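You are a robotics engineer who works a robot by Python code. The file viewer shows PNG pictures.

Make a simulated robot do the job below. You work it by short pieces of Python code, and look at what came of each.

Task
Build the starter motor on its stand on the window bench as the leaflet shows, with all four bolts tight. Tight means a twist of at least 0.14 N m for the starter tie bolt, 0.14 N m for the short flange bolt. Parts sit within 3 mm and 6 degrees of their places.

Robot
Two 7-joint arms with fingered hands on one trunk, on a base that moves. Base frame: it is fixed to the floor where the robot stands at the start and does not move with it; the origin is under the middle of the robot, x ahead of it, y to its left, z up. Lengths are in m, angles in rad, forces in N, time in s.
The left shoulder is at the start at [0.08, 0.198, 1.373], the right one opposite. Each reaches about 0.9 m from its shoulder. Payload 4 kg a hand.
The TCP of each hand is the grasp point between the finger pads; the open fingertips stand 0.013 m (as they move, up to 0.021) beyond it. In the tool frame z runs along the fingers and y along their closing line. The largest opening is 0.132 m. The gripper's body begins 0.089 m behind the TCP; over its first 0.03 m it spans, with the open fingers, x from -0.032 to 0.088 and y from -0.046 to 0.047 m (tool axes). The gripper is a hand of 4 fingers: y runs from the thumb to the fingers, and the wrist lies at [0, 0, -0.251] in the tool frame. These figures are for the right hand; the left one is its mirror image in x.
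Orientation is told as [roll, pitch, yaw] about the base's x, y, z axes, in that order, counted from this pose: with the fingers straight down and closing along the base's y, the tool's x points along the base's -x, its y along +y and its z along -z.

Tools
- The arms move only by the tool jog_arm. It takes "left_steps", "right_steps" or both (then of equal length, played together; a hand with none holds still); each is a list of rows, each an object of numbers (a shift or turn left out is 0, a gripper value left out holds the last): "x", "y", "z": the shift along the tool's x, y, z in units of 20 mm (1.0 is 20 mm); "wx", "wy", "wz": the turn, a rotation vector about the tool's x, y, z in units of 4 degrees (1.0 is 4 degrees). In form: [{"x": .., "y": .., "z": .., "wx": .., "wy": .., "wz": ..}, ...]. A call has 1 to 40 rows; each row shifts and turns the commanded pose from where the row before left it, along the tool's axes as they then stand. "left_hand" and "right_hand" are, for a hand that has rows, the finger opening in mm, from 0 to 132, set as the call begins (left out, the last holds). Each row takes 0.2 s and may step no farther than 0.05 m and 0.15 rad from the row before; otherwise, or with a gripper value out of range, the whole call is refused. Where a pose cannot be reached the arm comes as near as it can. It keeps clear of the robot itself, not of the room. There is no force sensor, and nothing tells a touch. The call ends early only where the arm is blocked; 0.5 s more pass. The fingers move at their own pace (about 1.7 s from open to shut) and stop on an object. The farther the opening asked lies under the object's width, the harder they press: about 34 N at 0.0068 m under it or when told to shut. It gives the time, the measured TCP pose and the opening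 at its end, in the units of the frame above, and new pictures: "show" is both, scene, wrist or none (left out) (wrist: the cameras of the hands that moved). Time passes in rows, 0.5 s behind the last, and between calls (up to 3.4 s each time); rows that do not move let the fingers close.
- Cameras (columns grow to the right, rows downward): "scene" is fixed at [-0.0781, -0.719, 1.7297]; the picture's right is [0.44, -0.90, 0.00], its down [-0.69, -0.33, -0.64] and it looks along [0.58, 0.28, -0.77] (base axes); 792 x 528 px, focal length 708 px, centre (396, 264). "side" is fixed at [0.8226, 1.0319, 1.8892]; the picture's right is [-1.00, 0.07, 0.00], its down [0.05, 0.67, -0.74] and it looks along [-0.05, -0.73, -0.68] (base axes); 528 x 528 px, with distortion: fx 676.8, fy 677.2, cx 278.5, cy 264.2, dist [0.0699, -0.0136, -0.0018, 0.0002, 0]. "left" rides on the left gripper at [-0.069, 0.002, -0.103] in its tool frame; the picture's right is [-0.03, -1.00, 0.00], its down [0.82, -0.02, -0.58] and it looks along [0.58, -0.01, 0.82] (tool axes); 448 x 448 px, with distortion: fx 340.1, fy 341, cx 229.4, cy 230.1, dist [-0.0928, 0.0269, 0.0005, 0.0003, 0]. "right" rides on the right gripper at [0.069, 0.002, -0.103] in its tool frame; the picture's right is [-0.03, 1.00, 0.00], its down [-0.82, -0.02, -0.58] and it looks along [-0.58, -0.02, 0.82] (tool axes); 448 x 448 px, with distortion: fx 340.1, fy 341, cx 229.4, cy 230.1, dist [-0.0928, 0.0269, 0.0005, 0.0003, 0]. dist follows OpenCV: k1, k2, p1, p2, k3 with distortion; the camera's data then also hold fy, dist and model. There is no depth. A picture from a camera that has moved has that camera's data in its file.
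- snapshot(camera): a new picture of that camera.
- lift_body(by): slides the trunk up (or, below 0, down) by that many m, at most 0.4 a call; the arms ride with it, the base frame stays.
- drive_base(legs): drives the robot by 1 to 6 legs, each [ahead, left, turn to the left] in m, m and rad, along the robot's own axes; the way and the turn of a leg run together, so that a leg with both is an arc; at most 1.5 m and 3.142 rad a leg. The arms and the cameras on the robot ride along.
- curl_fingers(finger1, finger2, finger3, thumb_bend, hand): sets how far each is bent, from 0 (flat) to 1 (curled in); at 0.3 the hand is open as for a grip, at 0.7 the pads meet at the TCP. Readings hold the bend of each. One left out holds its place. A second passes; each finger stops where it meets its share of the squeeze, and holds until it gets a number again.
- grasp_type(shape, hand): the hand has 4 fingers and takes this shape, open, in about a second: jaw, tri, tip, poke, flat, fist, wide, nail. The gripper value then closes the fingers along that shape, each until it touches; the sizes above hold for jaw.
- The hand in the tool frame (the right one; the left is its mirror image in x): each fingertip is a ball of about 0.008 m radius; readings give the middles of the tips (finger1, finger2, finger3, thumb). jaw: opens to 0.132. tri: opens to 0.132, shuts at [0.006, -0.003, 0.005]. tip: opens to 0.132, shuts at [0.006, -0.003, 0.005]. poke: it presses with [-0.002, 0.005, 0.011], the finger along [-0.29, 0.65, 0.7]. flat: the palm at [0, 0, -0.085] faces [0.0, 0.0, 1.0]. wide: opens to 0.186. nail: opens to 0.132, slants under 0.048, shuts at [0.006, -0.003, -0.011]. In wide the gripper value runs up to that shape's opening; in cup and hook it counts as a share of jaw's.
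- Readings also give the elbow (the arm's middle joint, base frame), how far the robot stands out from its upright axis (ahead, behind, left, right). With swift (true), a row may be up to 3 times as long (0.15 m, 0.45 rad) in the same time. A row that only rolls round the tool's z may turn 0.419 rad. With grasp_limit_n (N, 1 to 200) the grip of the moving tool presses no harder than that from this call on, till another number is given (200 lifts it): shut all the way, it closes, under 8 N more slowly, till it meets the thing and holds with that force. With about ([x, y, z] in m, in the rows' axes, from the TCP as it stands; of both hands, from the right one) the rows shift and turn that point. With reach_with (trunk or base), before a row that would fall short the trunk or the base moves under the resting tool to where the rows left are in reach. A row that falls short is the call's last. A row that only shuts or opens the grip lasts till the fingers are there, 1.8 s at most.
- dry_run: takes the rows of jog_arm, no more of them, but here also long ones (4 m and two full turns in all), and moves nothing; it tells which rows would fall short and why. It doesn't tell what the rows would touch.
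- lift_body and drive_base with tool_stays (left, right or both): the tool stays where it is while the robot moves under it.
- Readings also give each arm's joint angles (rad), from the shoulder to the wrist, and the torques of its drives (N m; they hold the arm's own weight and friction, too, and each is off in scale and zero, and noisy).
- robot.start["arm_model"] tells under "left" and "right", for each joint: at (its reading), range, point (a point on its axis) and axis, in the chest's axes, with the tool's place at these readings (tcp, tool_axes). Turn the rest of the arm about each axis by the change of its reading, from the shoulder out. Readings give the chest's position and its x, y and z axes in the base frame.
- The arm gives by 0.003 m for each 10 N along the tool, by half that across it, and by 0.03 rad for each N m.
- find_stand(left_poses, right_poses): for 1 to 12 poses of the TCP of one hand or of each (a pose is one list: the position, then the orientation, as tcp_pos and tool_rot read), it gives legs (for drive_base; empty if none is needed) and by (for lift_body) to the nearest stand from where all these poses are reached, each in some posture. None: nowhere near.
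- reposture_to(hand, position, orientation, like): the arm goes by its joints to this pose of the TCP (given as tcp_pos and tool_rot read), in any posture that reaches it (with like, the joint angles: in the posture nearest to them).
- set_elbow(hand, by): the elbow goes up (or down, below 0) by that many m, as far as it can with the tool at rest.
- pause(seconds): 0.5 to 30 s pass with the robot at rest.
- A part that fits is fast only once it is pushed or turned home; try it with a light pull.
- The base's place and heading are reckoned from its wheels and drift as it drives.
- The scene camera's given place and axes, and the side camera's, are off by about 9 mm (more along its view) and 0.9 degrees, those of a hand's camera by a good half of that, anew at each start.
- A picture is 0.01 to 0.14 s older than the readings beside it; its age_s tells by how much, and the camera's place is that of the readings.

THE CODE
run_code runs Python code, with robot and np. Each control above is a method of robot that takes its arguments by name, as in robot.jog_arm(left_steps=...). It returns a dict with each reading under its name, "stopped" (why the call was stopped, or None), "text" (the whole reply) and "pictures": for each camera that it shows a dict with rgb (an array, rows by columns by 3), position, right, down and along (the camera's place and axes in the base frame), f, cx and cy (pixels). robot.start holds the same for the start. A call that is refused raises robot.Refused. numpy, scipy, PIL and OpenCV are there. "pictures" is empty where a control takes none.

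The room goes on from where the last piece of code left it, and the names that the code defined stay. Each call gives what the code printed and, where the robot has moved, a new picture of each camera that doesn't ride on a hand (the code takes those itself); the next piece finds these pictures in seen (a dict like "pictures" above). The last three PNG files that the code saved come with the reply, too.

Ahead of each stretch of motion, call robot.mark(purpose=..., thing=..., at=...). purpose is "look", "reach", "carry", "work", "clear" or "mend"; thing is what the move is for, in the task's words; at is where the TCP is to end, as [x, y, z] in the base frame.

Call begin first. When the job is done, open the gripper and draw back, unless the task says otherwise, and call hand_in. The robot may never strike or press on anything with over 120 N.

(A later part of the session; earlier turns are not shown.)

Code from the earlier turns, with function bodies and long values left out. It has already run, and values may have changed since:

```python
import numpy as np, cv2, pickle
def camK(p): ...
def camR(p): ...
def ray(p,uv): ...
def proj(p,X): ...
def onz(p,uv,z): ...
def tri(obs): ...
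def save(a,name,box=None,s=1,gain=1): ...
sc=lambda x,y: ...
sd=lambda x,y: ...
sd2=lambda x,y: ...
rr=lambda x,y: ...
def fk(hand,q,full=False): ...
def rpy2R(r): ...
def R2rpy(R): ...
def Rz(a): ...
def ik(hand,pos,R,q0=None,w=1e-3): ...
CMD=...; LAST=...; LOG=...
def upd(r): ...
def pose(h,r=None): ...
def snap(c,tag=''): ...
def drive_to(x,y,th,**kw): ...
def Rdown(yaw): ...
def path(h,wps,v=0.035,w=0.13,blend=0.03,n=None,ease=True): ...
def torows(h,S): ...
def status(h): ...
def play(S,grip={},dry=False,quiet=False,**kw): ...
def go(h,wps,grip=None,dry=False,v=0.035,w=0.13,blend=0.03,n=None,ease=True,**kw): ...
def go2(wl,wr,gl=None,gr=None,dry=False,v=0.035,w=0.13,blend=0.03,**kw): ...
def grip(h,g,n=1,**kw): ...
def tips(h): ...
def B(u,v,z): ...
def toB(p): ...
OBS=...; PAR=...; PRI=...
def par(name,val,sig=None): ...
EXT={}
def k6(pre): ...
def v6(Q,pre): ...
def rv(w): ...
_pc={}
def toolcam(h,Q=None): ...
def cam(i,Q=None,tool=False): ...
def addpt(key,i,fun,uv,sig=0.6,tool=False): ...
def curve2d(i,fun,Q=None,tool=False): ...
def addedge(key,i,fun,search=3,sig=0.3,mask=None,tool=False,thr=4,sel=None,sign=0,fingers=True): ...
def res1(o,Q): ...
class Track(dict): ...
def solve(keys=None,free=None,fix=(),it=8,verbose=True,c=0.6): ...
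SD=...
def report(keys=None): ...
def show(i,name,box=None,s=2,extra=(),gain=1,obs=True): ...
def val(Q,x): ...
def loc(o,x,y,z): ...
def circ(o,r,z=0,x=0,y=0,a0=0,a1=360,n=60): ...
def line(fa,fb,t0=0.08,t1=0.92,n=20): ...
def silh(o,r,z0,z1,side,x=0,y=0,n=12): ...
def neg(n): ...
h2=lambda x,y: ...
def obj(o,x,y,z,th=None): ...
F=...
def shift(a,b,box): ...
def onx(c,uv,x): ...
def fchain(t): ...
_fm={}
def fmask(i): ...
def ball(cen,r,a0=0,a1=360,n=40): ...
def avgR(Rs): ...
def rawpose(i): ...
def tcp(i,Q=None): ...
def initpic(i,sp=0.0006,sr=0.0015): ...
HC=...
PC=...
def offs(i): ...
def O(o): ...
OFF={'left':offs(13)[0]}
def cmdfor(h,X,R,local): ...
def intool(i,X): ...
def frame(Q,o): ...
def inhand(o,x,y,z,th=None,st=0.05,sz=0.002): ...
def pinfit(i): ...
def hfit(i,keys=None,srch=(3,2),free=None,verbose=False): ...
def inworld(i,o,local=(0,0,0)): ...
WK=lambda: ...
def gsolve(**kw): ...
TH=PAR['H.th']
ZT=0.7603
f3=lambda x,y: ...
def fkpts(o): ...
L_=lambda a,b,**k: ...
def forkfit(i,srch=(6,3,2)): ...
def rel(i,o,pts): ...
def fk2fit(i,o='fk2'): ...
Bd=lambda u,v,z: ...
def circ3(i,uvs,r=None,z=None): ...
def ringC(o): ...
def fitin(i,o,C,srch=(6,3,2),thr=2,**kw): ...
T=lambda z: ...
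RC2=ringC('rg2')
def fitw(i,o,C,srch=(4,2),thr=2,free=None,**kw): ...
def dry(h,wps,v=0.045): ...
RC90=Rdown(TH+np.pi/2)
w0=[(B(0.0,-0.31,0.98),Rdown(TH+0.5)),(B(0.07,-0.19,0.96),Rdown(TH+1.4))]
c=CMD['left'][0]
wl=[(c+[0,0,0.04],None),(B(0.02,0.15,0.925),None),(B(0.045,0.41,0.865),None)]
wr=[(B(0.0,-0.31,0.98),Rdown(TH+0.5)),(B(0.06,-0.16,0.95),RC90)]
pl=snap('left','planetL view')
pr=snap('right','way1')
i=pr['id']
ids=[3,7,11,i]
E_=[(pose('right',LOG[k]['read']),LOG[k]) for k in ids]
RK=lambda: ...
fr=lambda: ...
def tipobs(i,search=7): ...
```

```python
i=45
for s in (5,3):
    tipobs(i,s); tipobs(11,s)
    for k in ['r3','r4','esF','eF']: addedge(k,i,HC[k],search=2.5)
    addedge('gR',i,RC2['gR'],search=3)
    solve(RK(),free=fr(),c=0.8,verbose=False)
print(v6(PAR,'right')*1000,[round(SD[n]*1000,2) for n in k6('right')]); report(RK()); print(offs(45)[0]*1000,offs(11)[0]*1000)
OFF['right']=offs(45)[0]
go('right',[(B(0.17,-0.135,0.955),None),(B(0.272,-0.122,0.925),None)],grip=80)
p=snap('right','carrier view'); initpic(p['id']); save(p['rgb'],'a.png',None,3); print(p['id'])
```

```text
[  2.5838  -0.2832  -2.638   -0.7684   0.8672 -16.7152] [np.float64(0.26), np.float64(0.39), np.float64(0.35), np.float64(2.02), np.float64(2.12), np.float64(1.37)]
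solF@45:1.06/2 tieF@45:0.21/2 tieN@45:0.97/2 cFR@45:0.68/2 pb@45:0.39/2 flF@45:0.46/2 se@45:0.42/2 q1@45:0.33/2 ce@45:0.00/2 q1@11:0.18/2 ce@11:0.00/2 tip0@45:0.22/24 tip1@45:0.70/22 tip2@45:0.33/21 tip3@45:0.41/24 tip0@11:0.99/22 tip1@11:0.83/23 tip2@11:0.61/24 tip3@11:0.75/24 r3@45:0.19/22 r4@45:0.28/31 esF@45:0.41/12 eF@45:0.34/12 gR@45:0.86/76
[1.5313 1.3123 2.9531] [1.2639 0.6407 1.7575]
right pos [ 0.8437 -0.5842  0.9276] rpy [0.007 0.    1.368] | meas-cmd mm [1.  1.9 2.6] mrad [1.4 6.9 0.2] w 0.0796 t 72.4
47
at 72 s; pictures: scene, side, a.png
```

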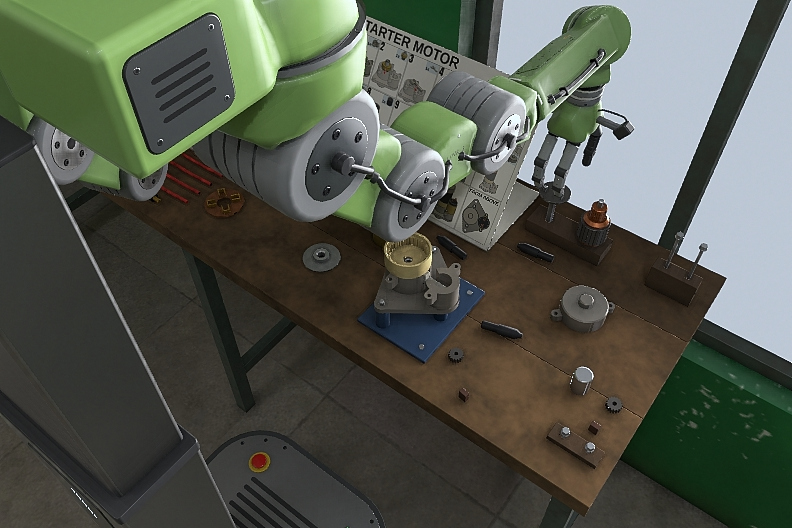

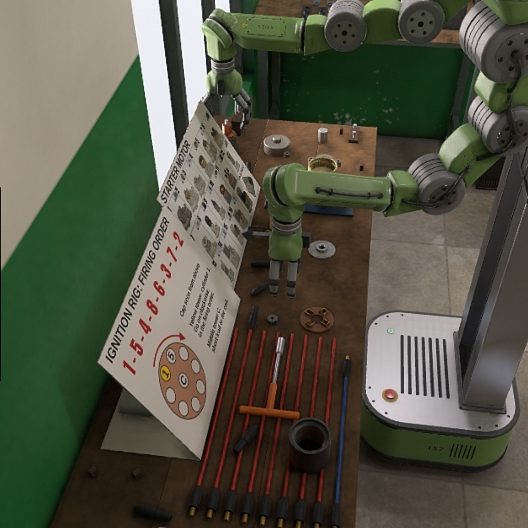

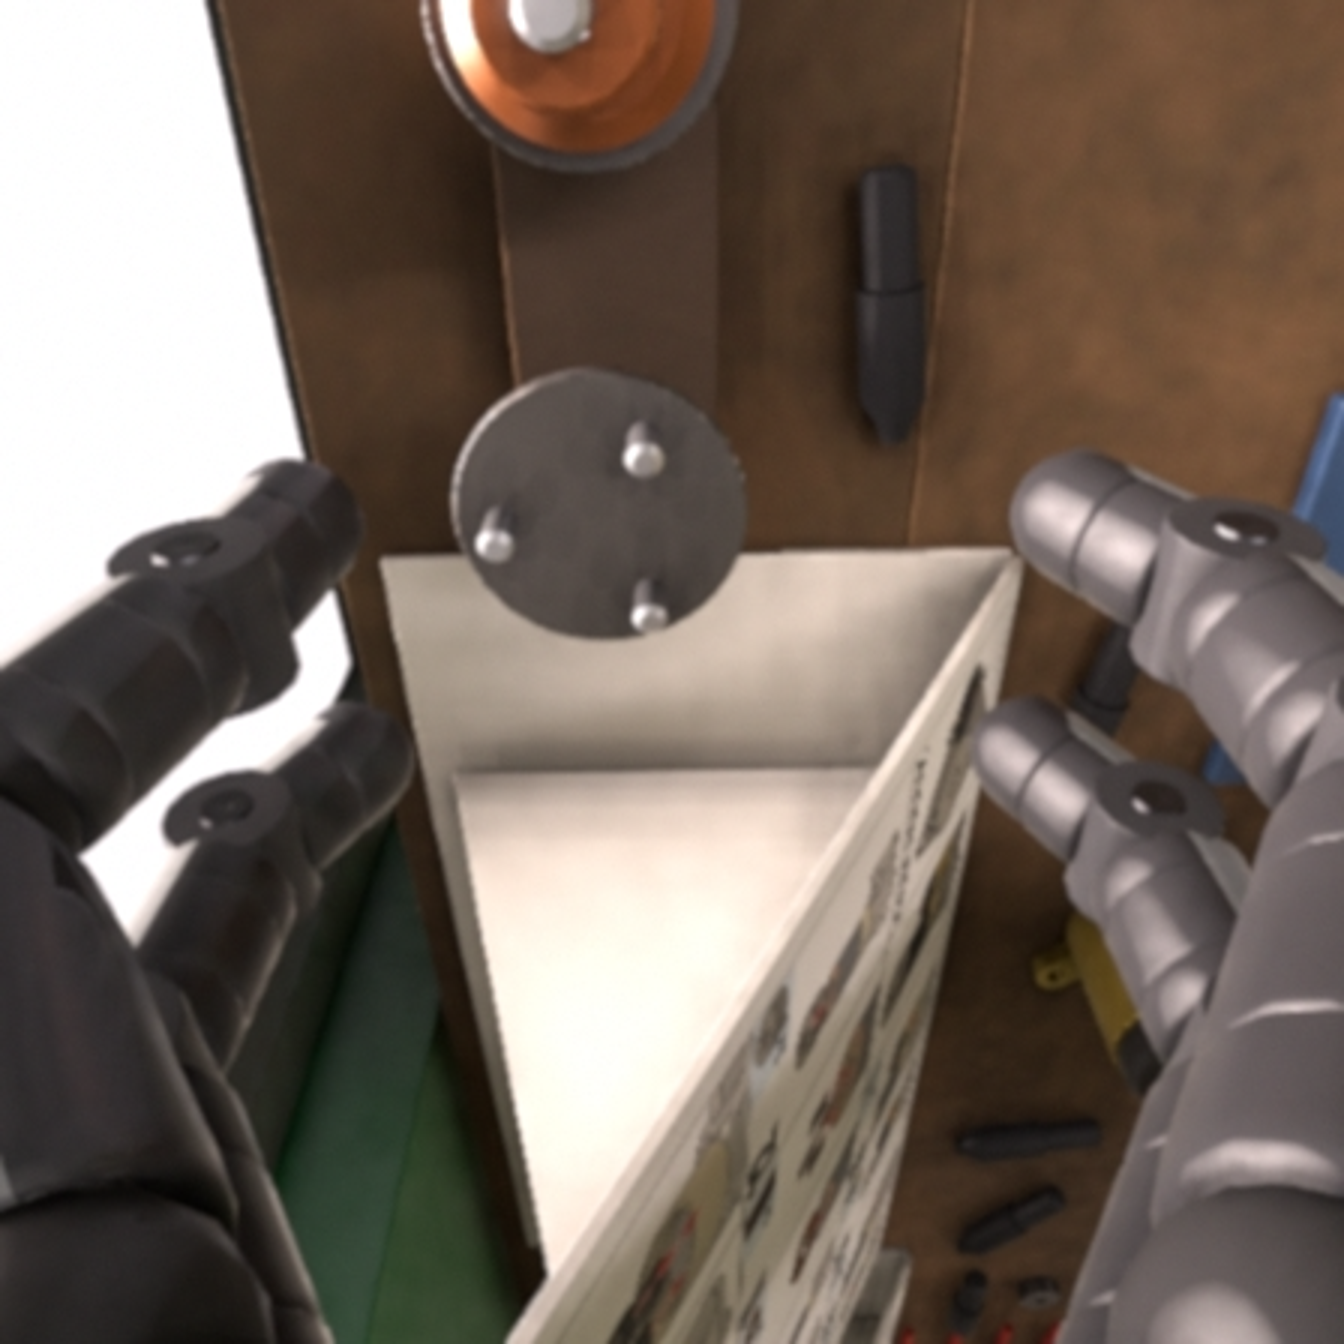

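```python
sc=lambda x,y:(350+(x+.5)/3.5-0.5,160+(y+.5)/3.5-0.5)
for k,uv in dict(tieN=(141,416),tieF=(267,291),solN=(276,473),solF=(371,372),flN=(112,497),flF=(292,315),cNR=(260,706),cFR=(471,460),pb=(420,462),q1=(371,678),ce=(721,537),se=(127,308)).items(): addpt(k,0,F[k],sc(*uv),sig=0.5)
ps=snap('scene','both clear'); j=ps['id']
i=47
obj('lc',*B(0.172,-0.053,ZT)); PRI['lc.z']=(ZT+0.001,0.001); F['lc']=loc('lc',0,0,0)
addpt('lc',47,F['lc'],f3(1020,549),sig=1); addpt('lc',45,F['lc'],f3(360,621),sig=1); addpt('lc',0,F['lc'],sc(482,319),sig=1); addpt('lc',10,F['lc'],f3(1061,52),sig=1)
addpt('se',47,F['se'],f3(1050,970),sig=1)
obj('ca',*B(0.29,-0.105,0.85),TH+0.1); par('C.rp',0.019); par('C.hp',0.01); par('C.R',0.027)
def pinf(o,k,z='C.hp'): return loc(o,lambda Q:Q['C.rp']*np.cos(k*2*np.pi/3),lambda Q:Q['C.rp']*np.sin(k*2*np.pi/3),z)
for k,(a,b) in enumerate([((494,544),(740,80)),((648,617),(686,95)),((643,457),(742,122))]):
    addpt('cp%d'%k,47,pinf('ca',k),f3(*a),sig=0.7); addpt('cp%d'%k,0,pinf('ca',k),sc(*b),sig=1)
PRI['C.hp']=(0.01,0.003)
SK=lambda:[k for k in WK() if k[1] in (0,j,47) or k[0]=='lc']
solve(SK(),free=['scene','lc','ca','C','p47']); 
x=circ3(47,[f3(450,500),f3(600,640),f3(748,505),f3(598,368)],z=PAR['ca.z']); print(x); par('C.R',x[2])
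for s in (5,3,2):
    addedge('caR',47,circ('ca','C.R'),search=s); addedge('caR',0,circ('ca','C.R',n=30),search=2); addedge('gR',j,RC2['gR'],search=2); addedge('cvR',j,PC['cvR'],search=2)
    solve(SK(),free=['scene','lc','ca','C','p47'],verbose=s==2)
report(SK()); print(toB(O('ca')),np.degrees(PAR['ca.th']-TH))
show(47,'a.png',(130,100,270,230),8); show(0,'b.png',(520,160,640,280),10)
```

```text
C.hp=10.00(3.00) C.rp=18.57(0.31) ca.th=-202.08(12.36) ca.x=862.88(0.78) ca.y=-575.89(0.94) ca.z=856.06(3.53) lc.x=759.98(0.58) lc.y=-496.99(0.61) lc.z=762.26(0.77) scene_0=3.37(3.85) scene_1=-2.70(4.72) scene_2=3.95(4.11) scene_3=5.18(3.86) scene_4=-3.44(3.94) scene_5=1.98(2.68)
[ 0.8626 -0.5765  0.0283]
C.R=28.08(0.15) C.hp=11.06(0.48) C.rp=18.48(0.25) ca.th=-202.08(12.36) ca.x=862.81(0.61) ca.y=-576.08(0.49) ca.z=855.92(0.88) lc.x=760.05(0.58) lc.y=-496.90(0.60) lc.z=762.37(0.77) scene_0=-1.88(1.89) scene_1=-5.98(1.98) scene_2=0.05(1.89) scene_3=9.71(1.55) scene_4=-8.13(1.79) scene_5=0.26(1.37)
tieN@0:0.20/2 tieF@0:0.54/2 solN@0:0.44/2 solF@0:0.27/2 flN@0:0.51/2 flF@0:0.80/2 cNR@0:0.99/2 cFR@0:1.60/2 pb@0:0.35/2 q1@0:0.20/2 ce@0:0.98/2 se@0:0.58/2 lc@47:0.21/2 lc@45:1.36/2 lc@0:0.81/2 lc@10:0.99/2 se@47:62.09/2 cp0@47:0.41/2 cp0@0:0.83/2 cp1@47:0.24/2 cp1@0:0.63/2 cp2@47:0.23/2 cp2@0:0.64/2 caR@47:0.32/60 caR@0:0.28/30 gR@48:0.24/58 cvR@48:0.21/60
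[ 0.2897 -0.1081  0.8559] 0.054567467021282526
at 72 s; pictures: a.png, b.png
```

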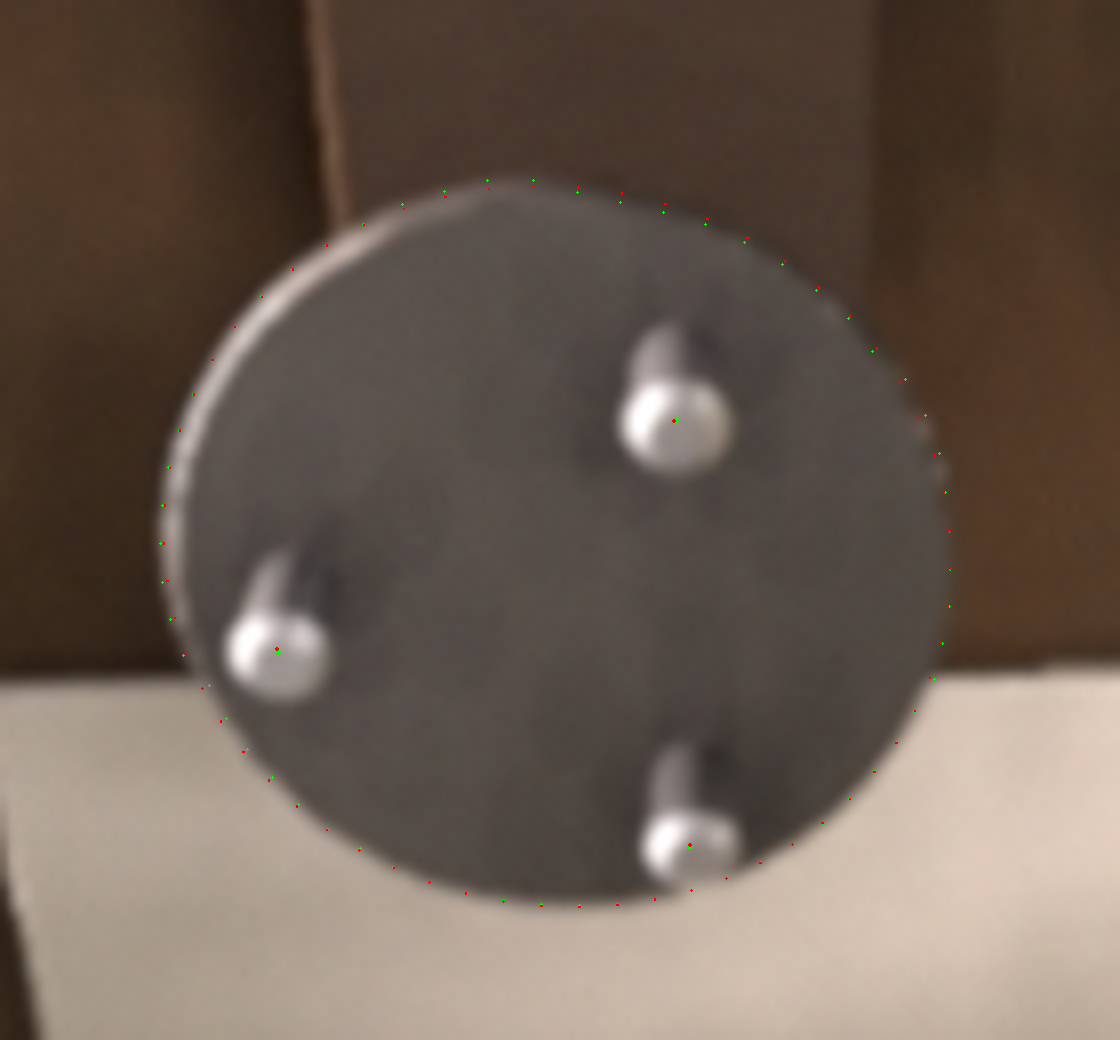

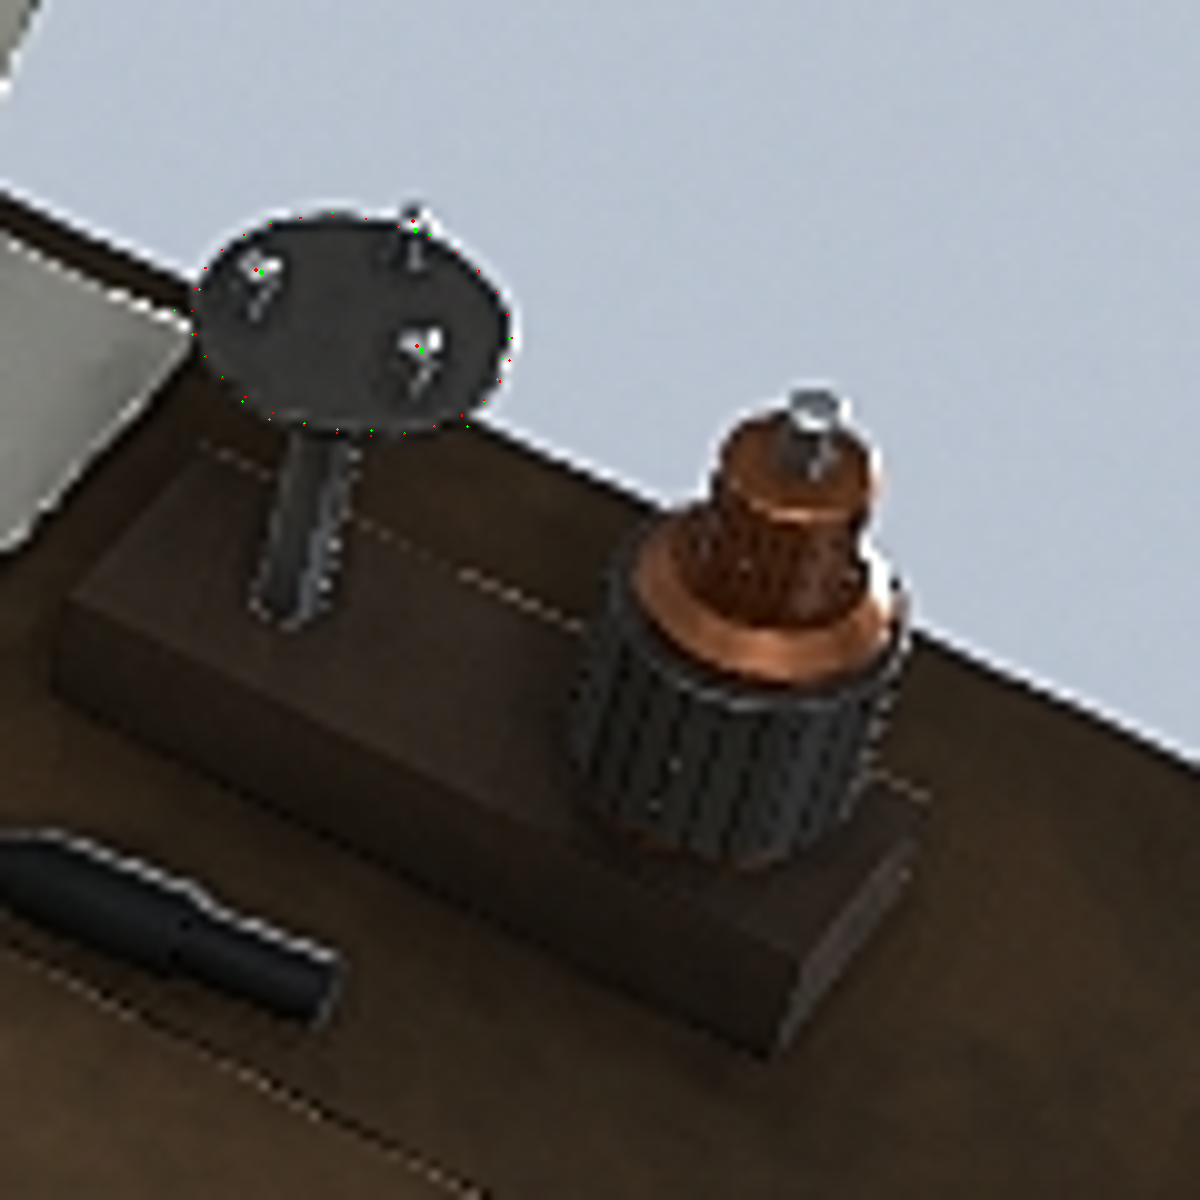

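```python
OBS.pop(('se',47)); print(offs(47)[0]*1000,offs(47)[1]*1000)
OFF['right']=offs(47)[0]
tgt=cmdfor('right',O('ca')+[0,0,-0.001],RC90,[0,0,0.005]); print(toB(tgt))
dry('right',[(tgt+[0,0,0.03],None),(tgt,None)],v=0.01)
dry('right',[(tgt,None),(tgt+[0,0,0.05],None),(B(0.2,-0.125,0.95),None),(B(0.1,-0.09,1.0),None),(B(0,0,1.005),None),(B(0,0,0.9),None)],v=0.03)
```

```text
[1.2246 1.0005 2.3586] [1.7105 6.0246 0.7855]
[ 0.2887 -0.1094  0.8576]
8 right hand would fall short: row 7, 8 (row 7: the arm is stretched; short by 0.01 m and 0.0 rad; the last pose is in reach with the trunk moved by -0.05 m; with reach_with the robot looks for a place from which the rows are in reach)
20 every row is in reach
at 72 s; pictures: scene, side
```

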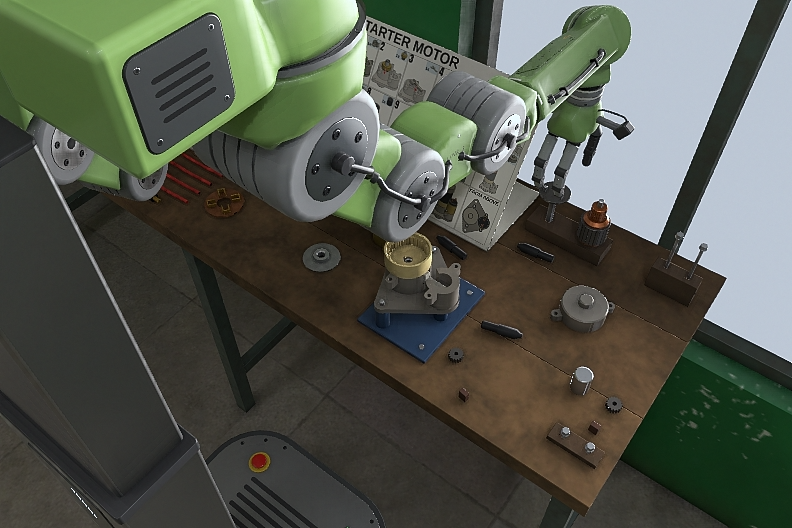

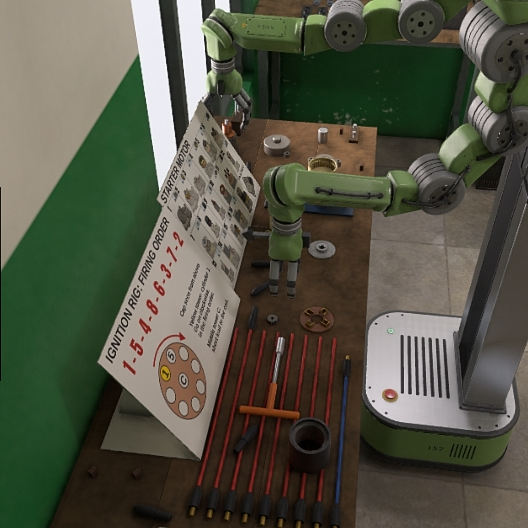

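```python
def lift(by,**kw):
    z0=LAST['chest position'][2]; r=upd(robot.lift_body(by=by,**kw)); ts=kw.get('tool_stays')
    for h in ('left','right'):
        if ts not in (h,'both'): CMD[h][0]=CMD[h][0]+[0,0,by]
    if r['stopped']: print('STOPPED',r['text'])
    print('chest',LAST['chest position'],LAST['trunk travel left (down, up)']); status('left'); status('right'); return r
go('right',[(tgt+[0,0,0.058],None)],grip=66,v=0.015)
lift(-0.05)
p=snap('right','carrier pre'); i=p['id']; initpic(i)
def carC(o): return {'R':circ(o,'C.R',n=70),**{'p%d'%k:circ(o,'C.r','C.hp',x=(lambda k: lambda Q:Q['C.rp']*np.cos(k*2*np.pi/3))(k),y=(lambda k: lambda Q:Q['C.rp']*np.sin(k*2*np.pi/3))(k),n=14) for k in range(3)}}
par('C.r',0.003)
show(i,'a.png',None,3,extra=list(carC('ca').values())); tips('right')
```

```text
right pos [ 0.8637 -0.5759  0.9183] rpy [0.004 0.    1.369] | meas-cmd mm [2.1 1.2 2.7] mrad [0.8 3.9 1.2] w 0.0623 t 73.4
chest [0.2407, -0.241, 1.3237] [-0.734, 0.106]
left pos [ 0.7264 -0.0179  0.8168] rpy [-0.001 -0.001 -0.203] | meas-cmd mm [-1.2  1.4  1.8] mrad [-1.2 -0.8  0. ] w 0.0597 t 74.6
right pos [ 0.8634 -0.5755  0.8662] rpy [ 0.002 -0.002  1.369] | meas-cmd mm [1.8 1.6 0.6] mrad [2.4 1.6 1.2] w 0.0654 t 74.6
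tips [[17.9, 40.4, 4.8], [-18.1, 41.2, 5.1], [-18.1, -40.7, 5.6], [18.5, -41.0, 5.1]] [0.5, 0.5, 0.5, 0.5] jaw
at 75 s; pictures: scene, side, a.png
```

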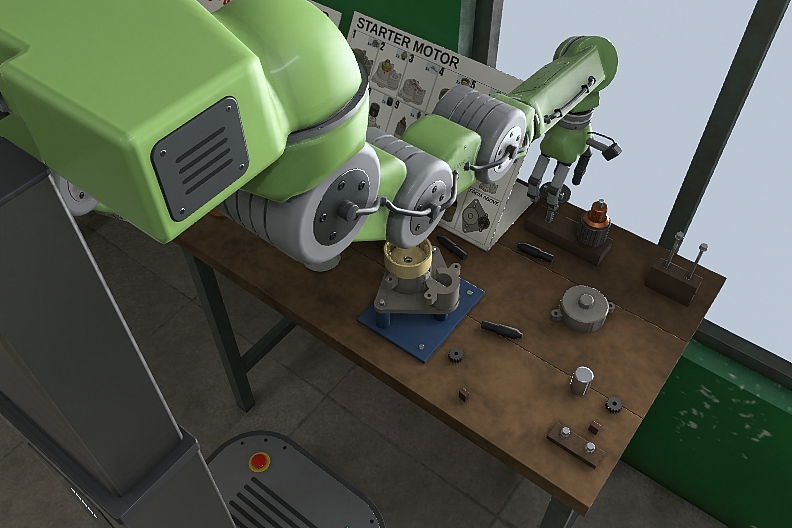

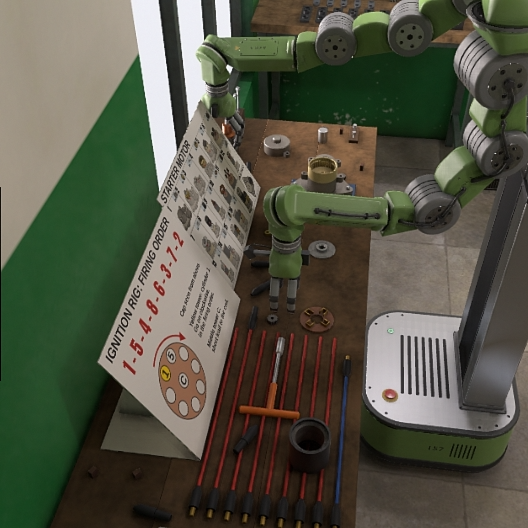

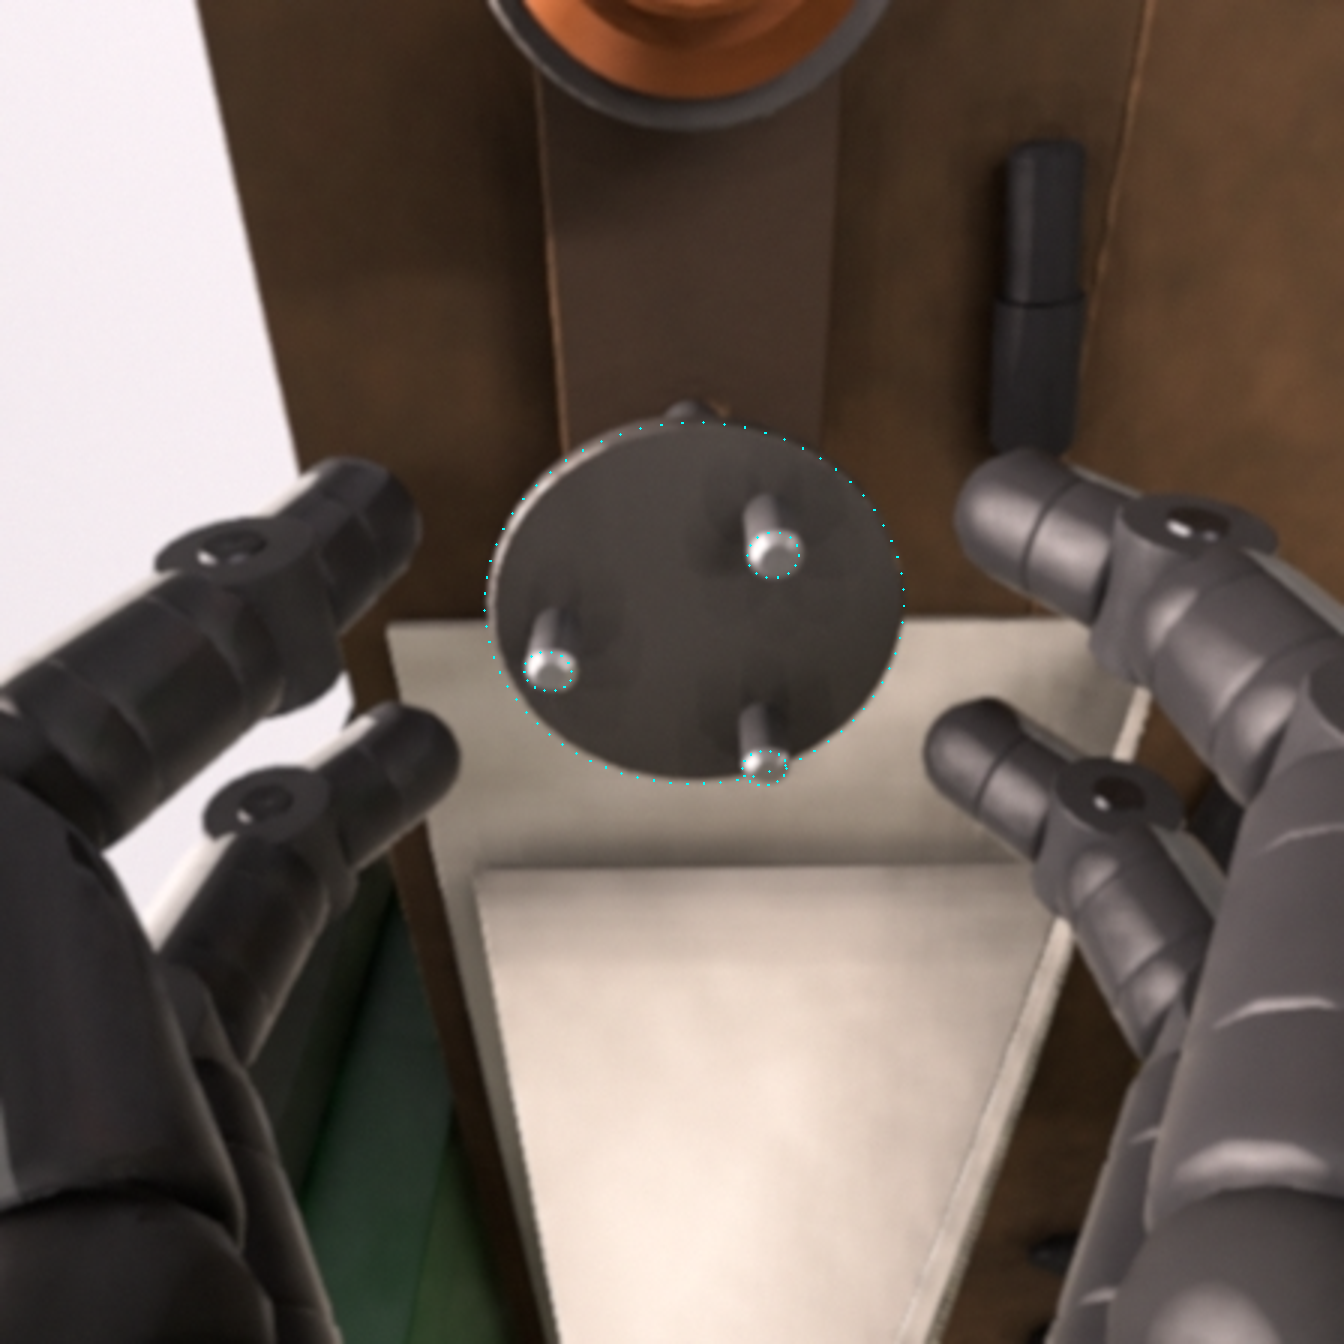

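```python
par('C.t',0.004,0.001)
def carC(o,a=0): return {'Rt':circ(o,'C.R',a0=a+0,a1=a+180,n=40),'Rb':circ(o,'C.R',neg('C.t'),a0=a+200,a1=a+340,n=30),**{'p%d'%k:circ(o,'C.r','C.hp',x=(lambda k: lambda Q:Q['C.rp']*np.cos(k*2*np.pi/3))(k),y=(lambda k: lambda Q:Q['C.rp']*np.sin(k*2*np.pi/3))(k),a0=a-20,a1=a+200,n=12) for k in range(3)}}
for k in [('caR',47),('cp0',47),('cp1',47),('cp2',47)]: OBS.pop(k,None)
par('ca.tx',0,0.01); par('ca.ty',0,0.01); PAR['ca.z']+=0.001
addedge('caR',0,circ('ca','C.R',-0.002,n=30),search=2)
CC=carC('ca'); tipobs(49,3); tipobs(47,3)
for s in (4,2,2):
    for i in (47,49):
        for k,f in CC.items(): addedge('ca'+k,i,f,search=s,thr=2)
    ks=[k for k in WK() if k[1] in (0,48,47,49,45,11) or k[0]=='lc']
    solve(ks,free=['ca','C','p47','p49','p45','p11','right','scene','lc'],verbose=False)
print({n:(round(PAR[n]*1000,2),round(SD[n]*1000,2)) for n in PAR if n.startswith(('ca.','C.','right'))})
report([k for k in ks if k[1] in (47,49)]); print('plate top in tool',intool(49,O('ca'))*1000, offs(49)[0]*1000)
show(49,'a.png',(140,120,320,280),7,gain=1.3)
```

```text
{'right_0': (np.float64(2.55), np.float64(0.21)), 'right_1': (np.float64(-0.43), np.float64(0.31)), 'right_2': (np.float64(-2.92), np.float64(0.27)), 'right_3': (np.float64(-1.37), np.float64(1.67)), 'right_4': (np.float64(1.24), np.float64(1.66)), 'right_5': (np.float64(-16.71), np.float64(1.18)), 'ca.x': (np.float64(862.97), np.float64(0.45)), 'ca.y': (np.float64(-575.88), np.float64(0.43)), 'ca.z': (np.float64(856.12), np.float64(0.72)), 'ca.th': (np.float64(-199.39), np.float64(2.17)), 'C.rp': (np.float64(18.54), np.float64(0.1)), 'C.hp': (np.float64(11.02), np.float64(0.19)), 'C.R': (np.float64(28.01), np.float64(0.14)), 'C.r': (np.float64(3.28), np.float64(0.03)), 'C.t': (np.float64(0.58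), np.float64(0.38)), 'ca.tx': (np.float64(-12.51), np.float64(3.86)), 'ca.ty': (np.float64(-1.14), np.float64(2.91))}
lc@47:0.04/2 tip0@49:0.47/24 tip1@49:0.73/24 tip2@49:1.27/24 tip3@49:0.88/20 tip0@47:0.34/22 tip1@47:0.66/18 tip2@47:1.35/16 tip3@47:0.38/18 caRt@47:0.16/40 caRb@47:0.67/30 cap0@47:0.10/12 cap1@47:0.27/10 cap2@47:0.16/12 caRt@49:0.30/39 caRb@49:0.72/27 cap0@49:0.23/12 cap1@49:0.43/12 cap2@49:0.22/12
plate top in tool [-0.3597  1.0246 11.7502] [2.3358 0.6202 2.3054]
at 75 s; pictures: a.png
```

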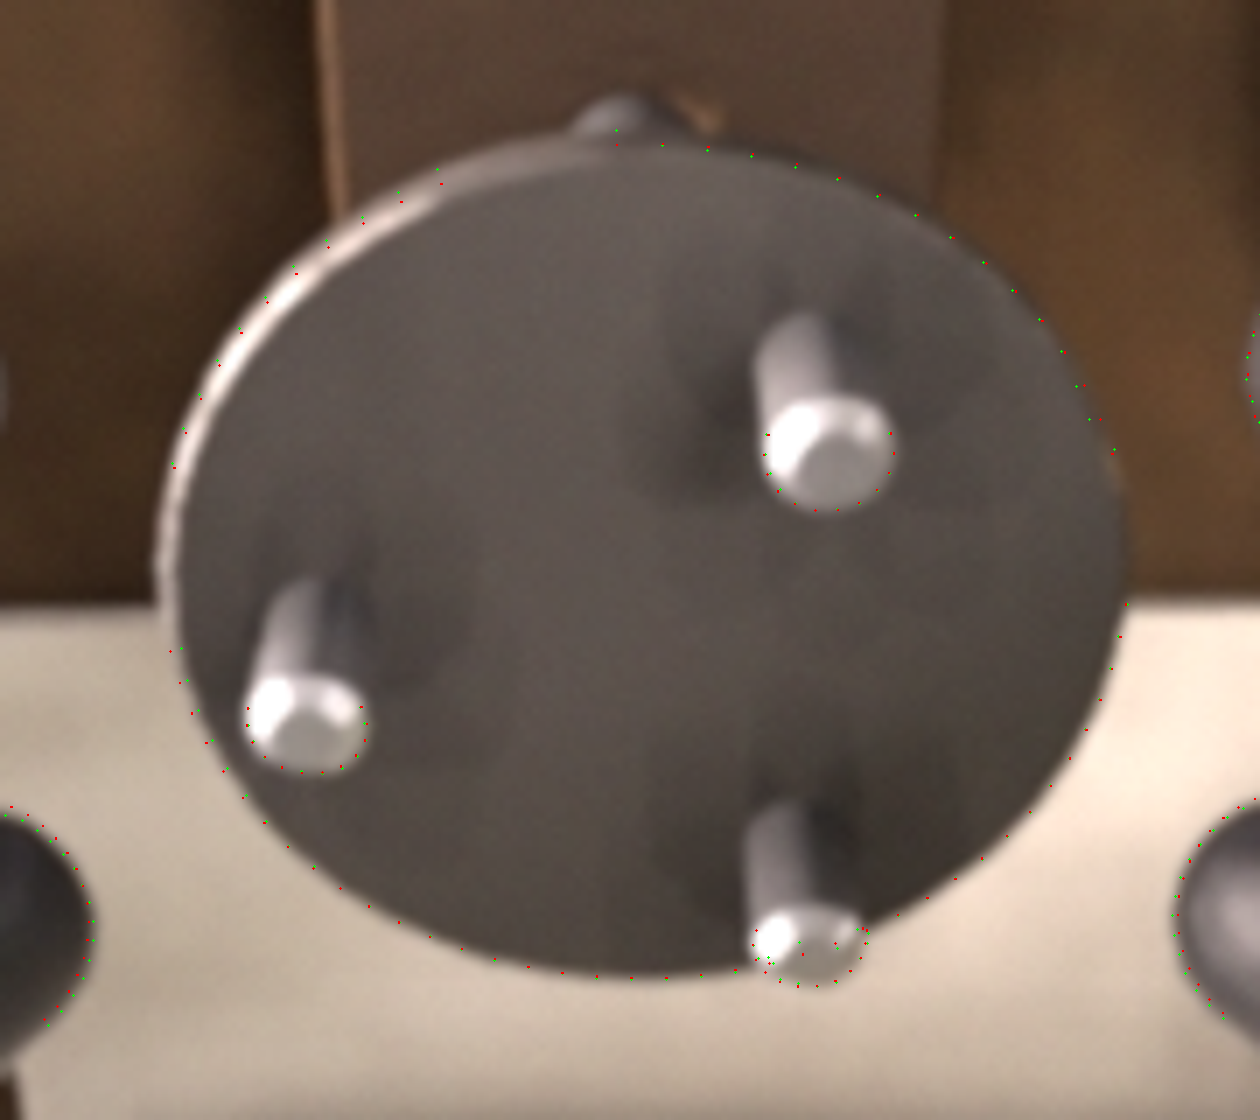

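```python
c,R=CMD['right']; c=c+R@np.array([-0.0003,0.0008,0.0089])
go('right',[(c,None)],v=0.005)
p=snap('right','carrier at'); i=p['id']; initpic(i)
for s in (4,2):
    for k,f in CC.items(): addedge('ca'+k,i,f,search=s,thr=2)
    solve([k for k in OBS if k[1]==i],free=['p%d'%i],verbose=False)
e=intool(i,O('ca')); print('plate top in tool',e*1000)
if abs(e[2]-0.003)<0.0012:
    grip('right',0,n=6,grasp_limit_n=20)
    p=snap('right','carrier gripped'); show(p['id'],'b.png',(100,100,360,300),5,gain=1.3)
    inhand('hc',0,0,0.003,-np.pi/2)
    CH=carC('hc'); fitin(p['id'],'hc',CH,(4,2))
```

```text
right pos [ 0.8617 -0.5768  0.8577] rpy [0.002 0.    1.369] | meas-cmd mm [ 0.8 -0.2  1. ] mrad [0.4 2.  1.2] w 0.0654 t 76.3
plate top in tool [-1.2087 -1.0631  3.3819]
right pos [ 0.8631 -0.5749  0.8587] rpy [0.002 0.    1.365] | meas-cmd mm [2.2 1.7 2. ] mrad [ 0.4  2.  -2.8] w 0.0167 t 78.8
tips [[18.3, 4.6, -1.2], [-18.1, 7.3, 0.4], [-18.1, -4.6, -1.2], [18.4, -7.7, 1.0]] [0.74, 0.72, 0.73, 0.66]
hc.th=-4830.70(2223.79) hc.tx=-1.96(49.47) hc.ty=-0.48(49.92) hc.x=-38.71(6.05) hc.y=-3.59(2.25) hc.z=2.99(2.00)
hcRt@51:108.15/6 hcRb@51:109.69/4
at 79 s; pictures: scene, side, b.png
```

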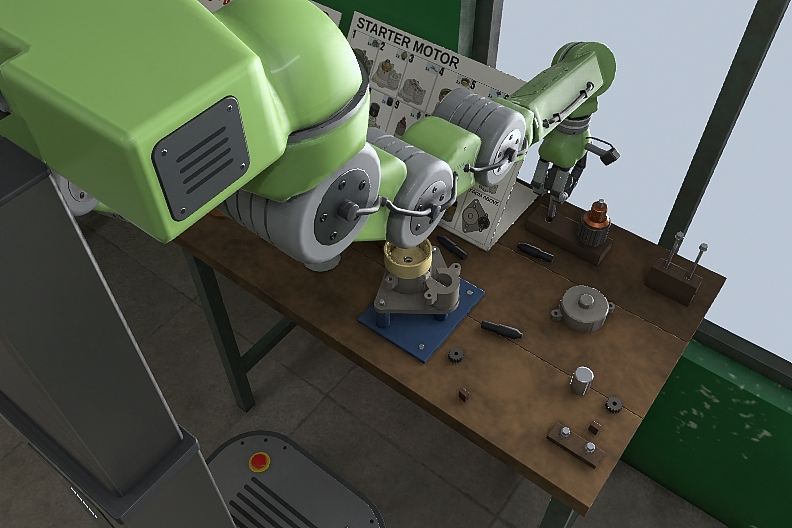

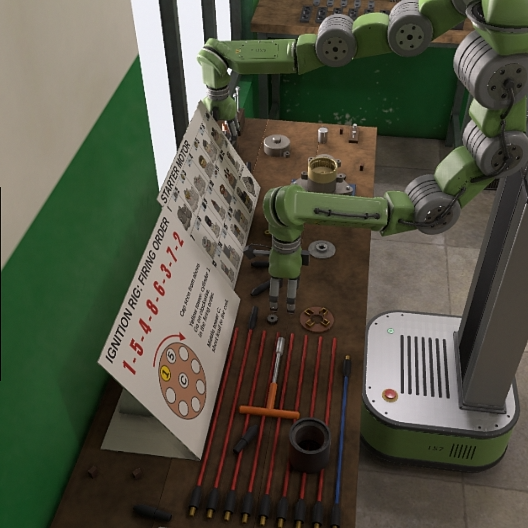

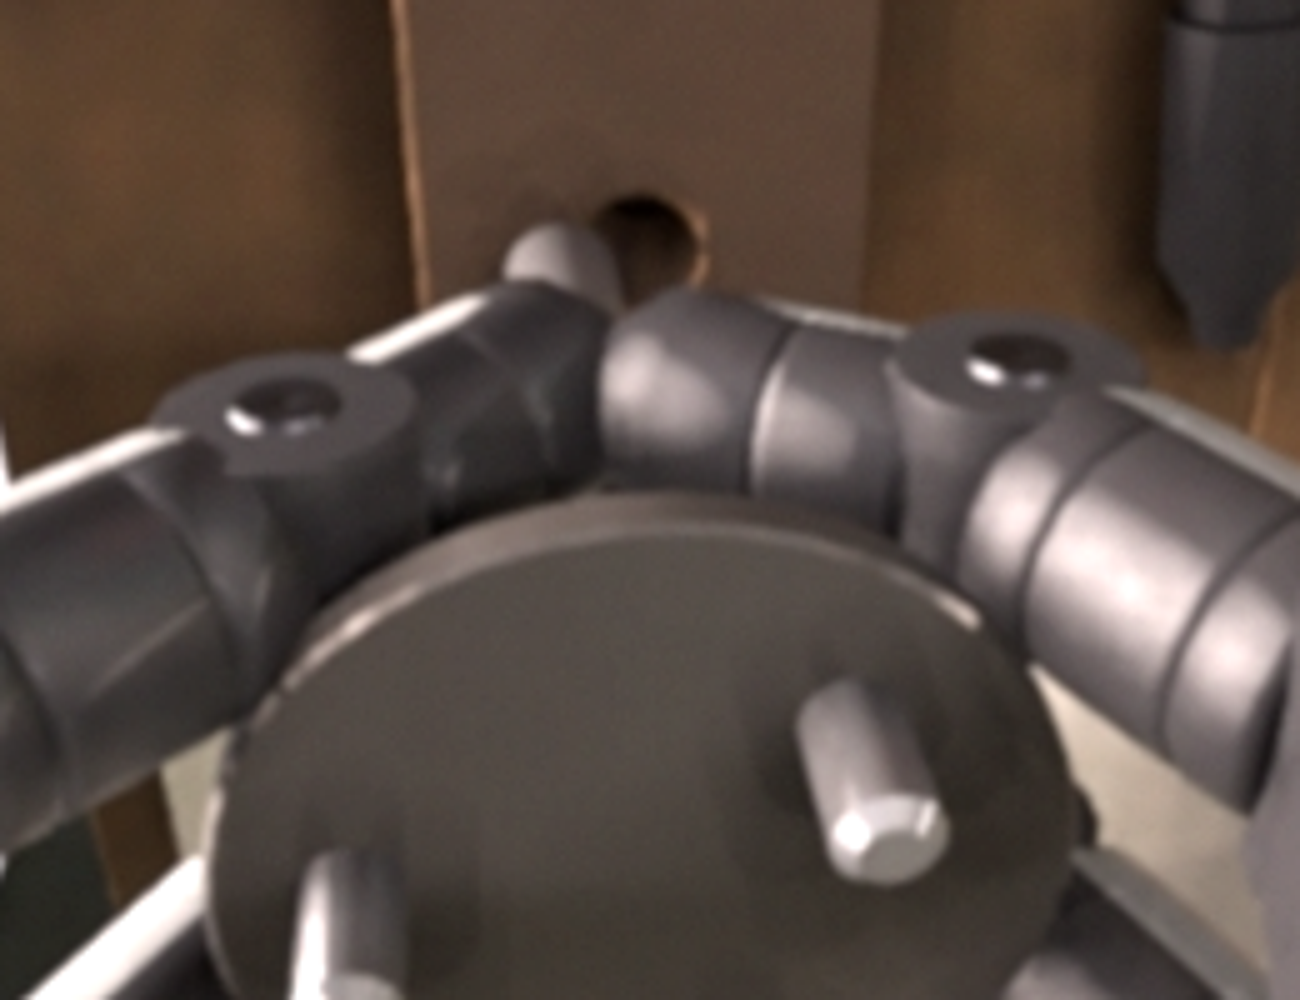

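```python
p=snap('right','carrier caged'); save(p['rgb'],'a.png',None,3,gain=1.2); print(p['id'])
s=snap('scene'); save(s['rgb'],'b.png',(510,130,630,260),9,gain=1.5)
save(LOG[50]['rgb'],'c.png',(100,100,360,300),5,gain=1.3)
```

```text
52
at 79 s; pictures: a.png, b.png, c.png
```

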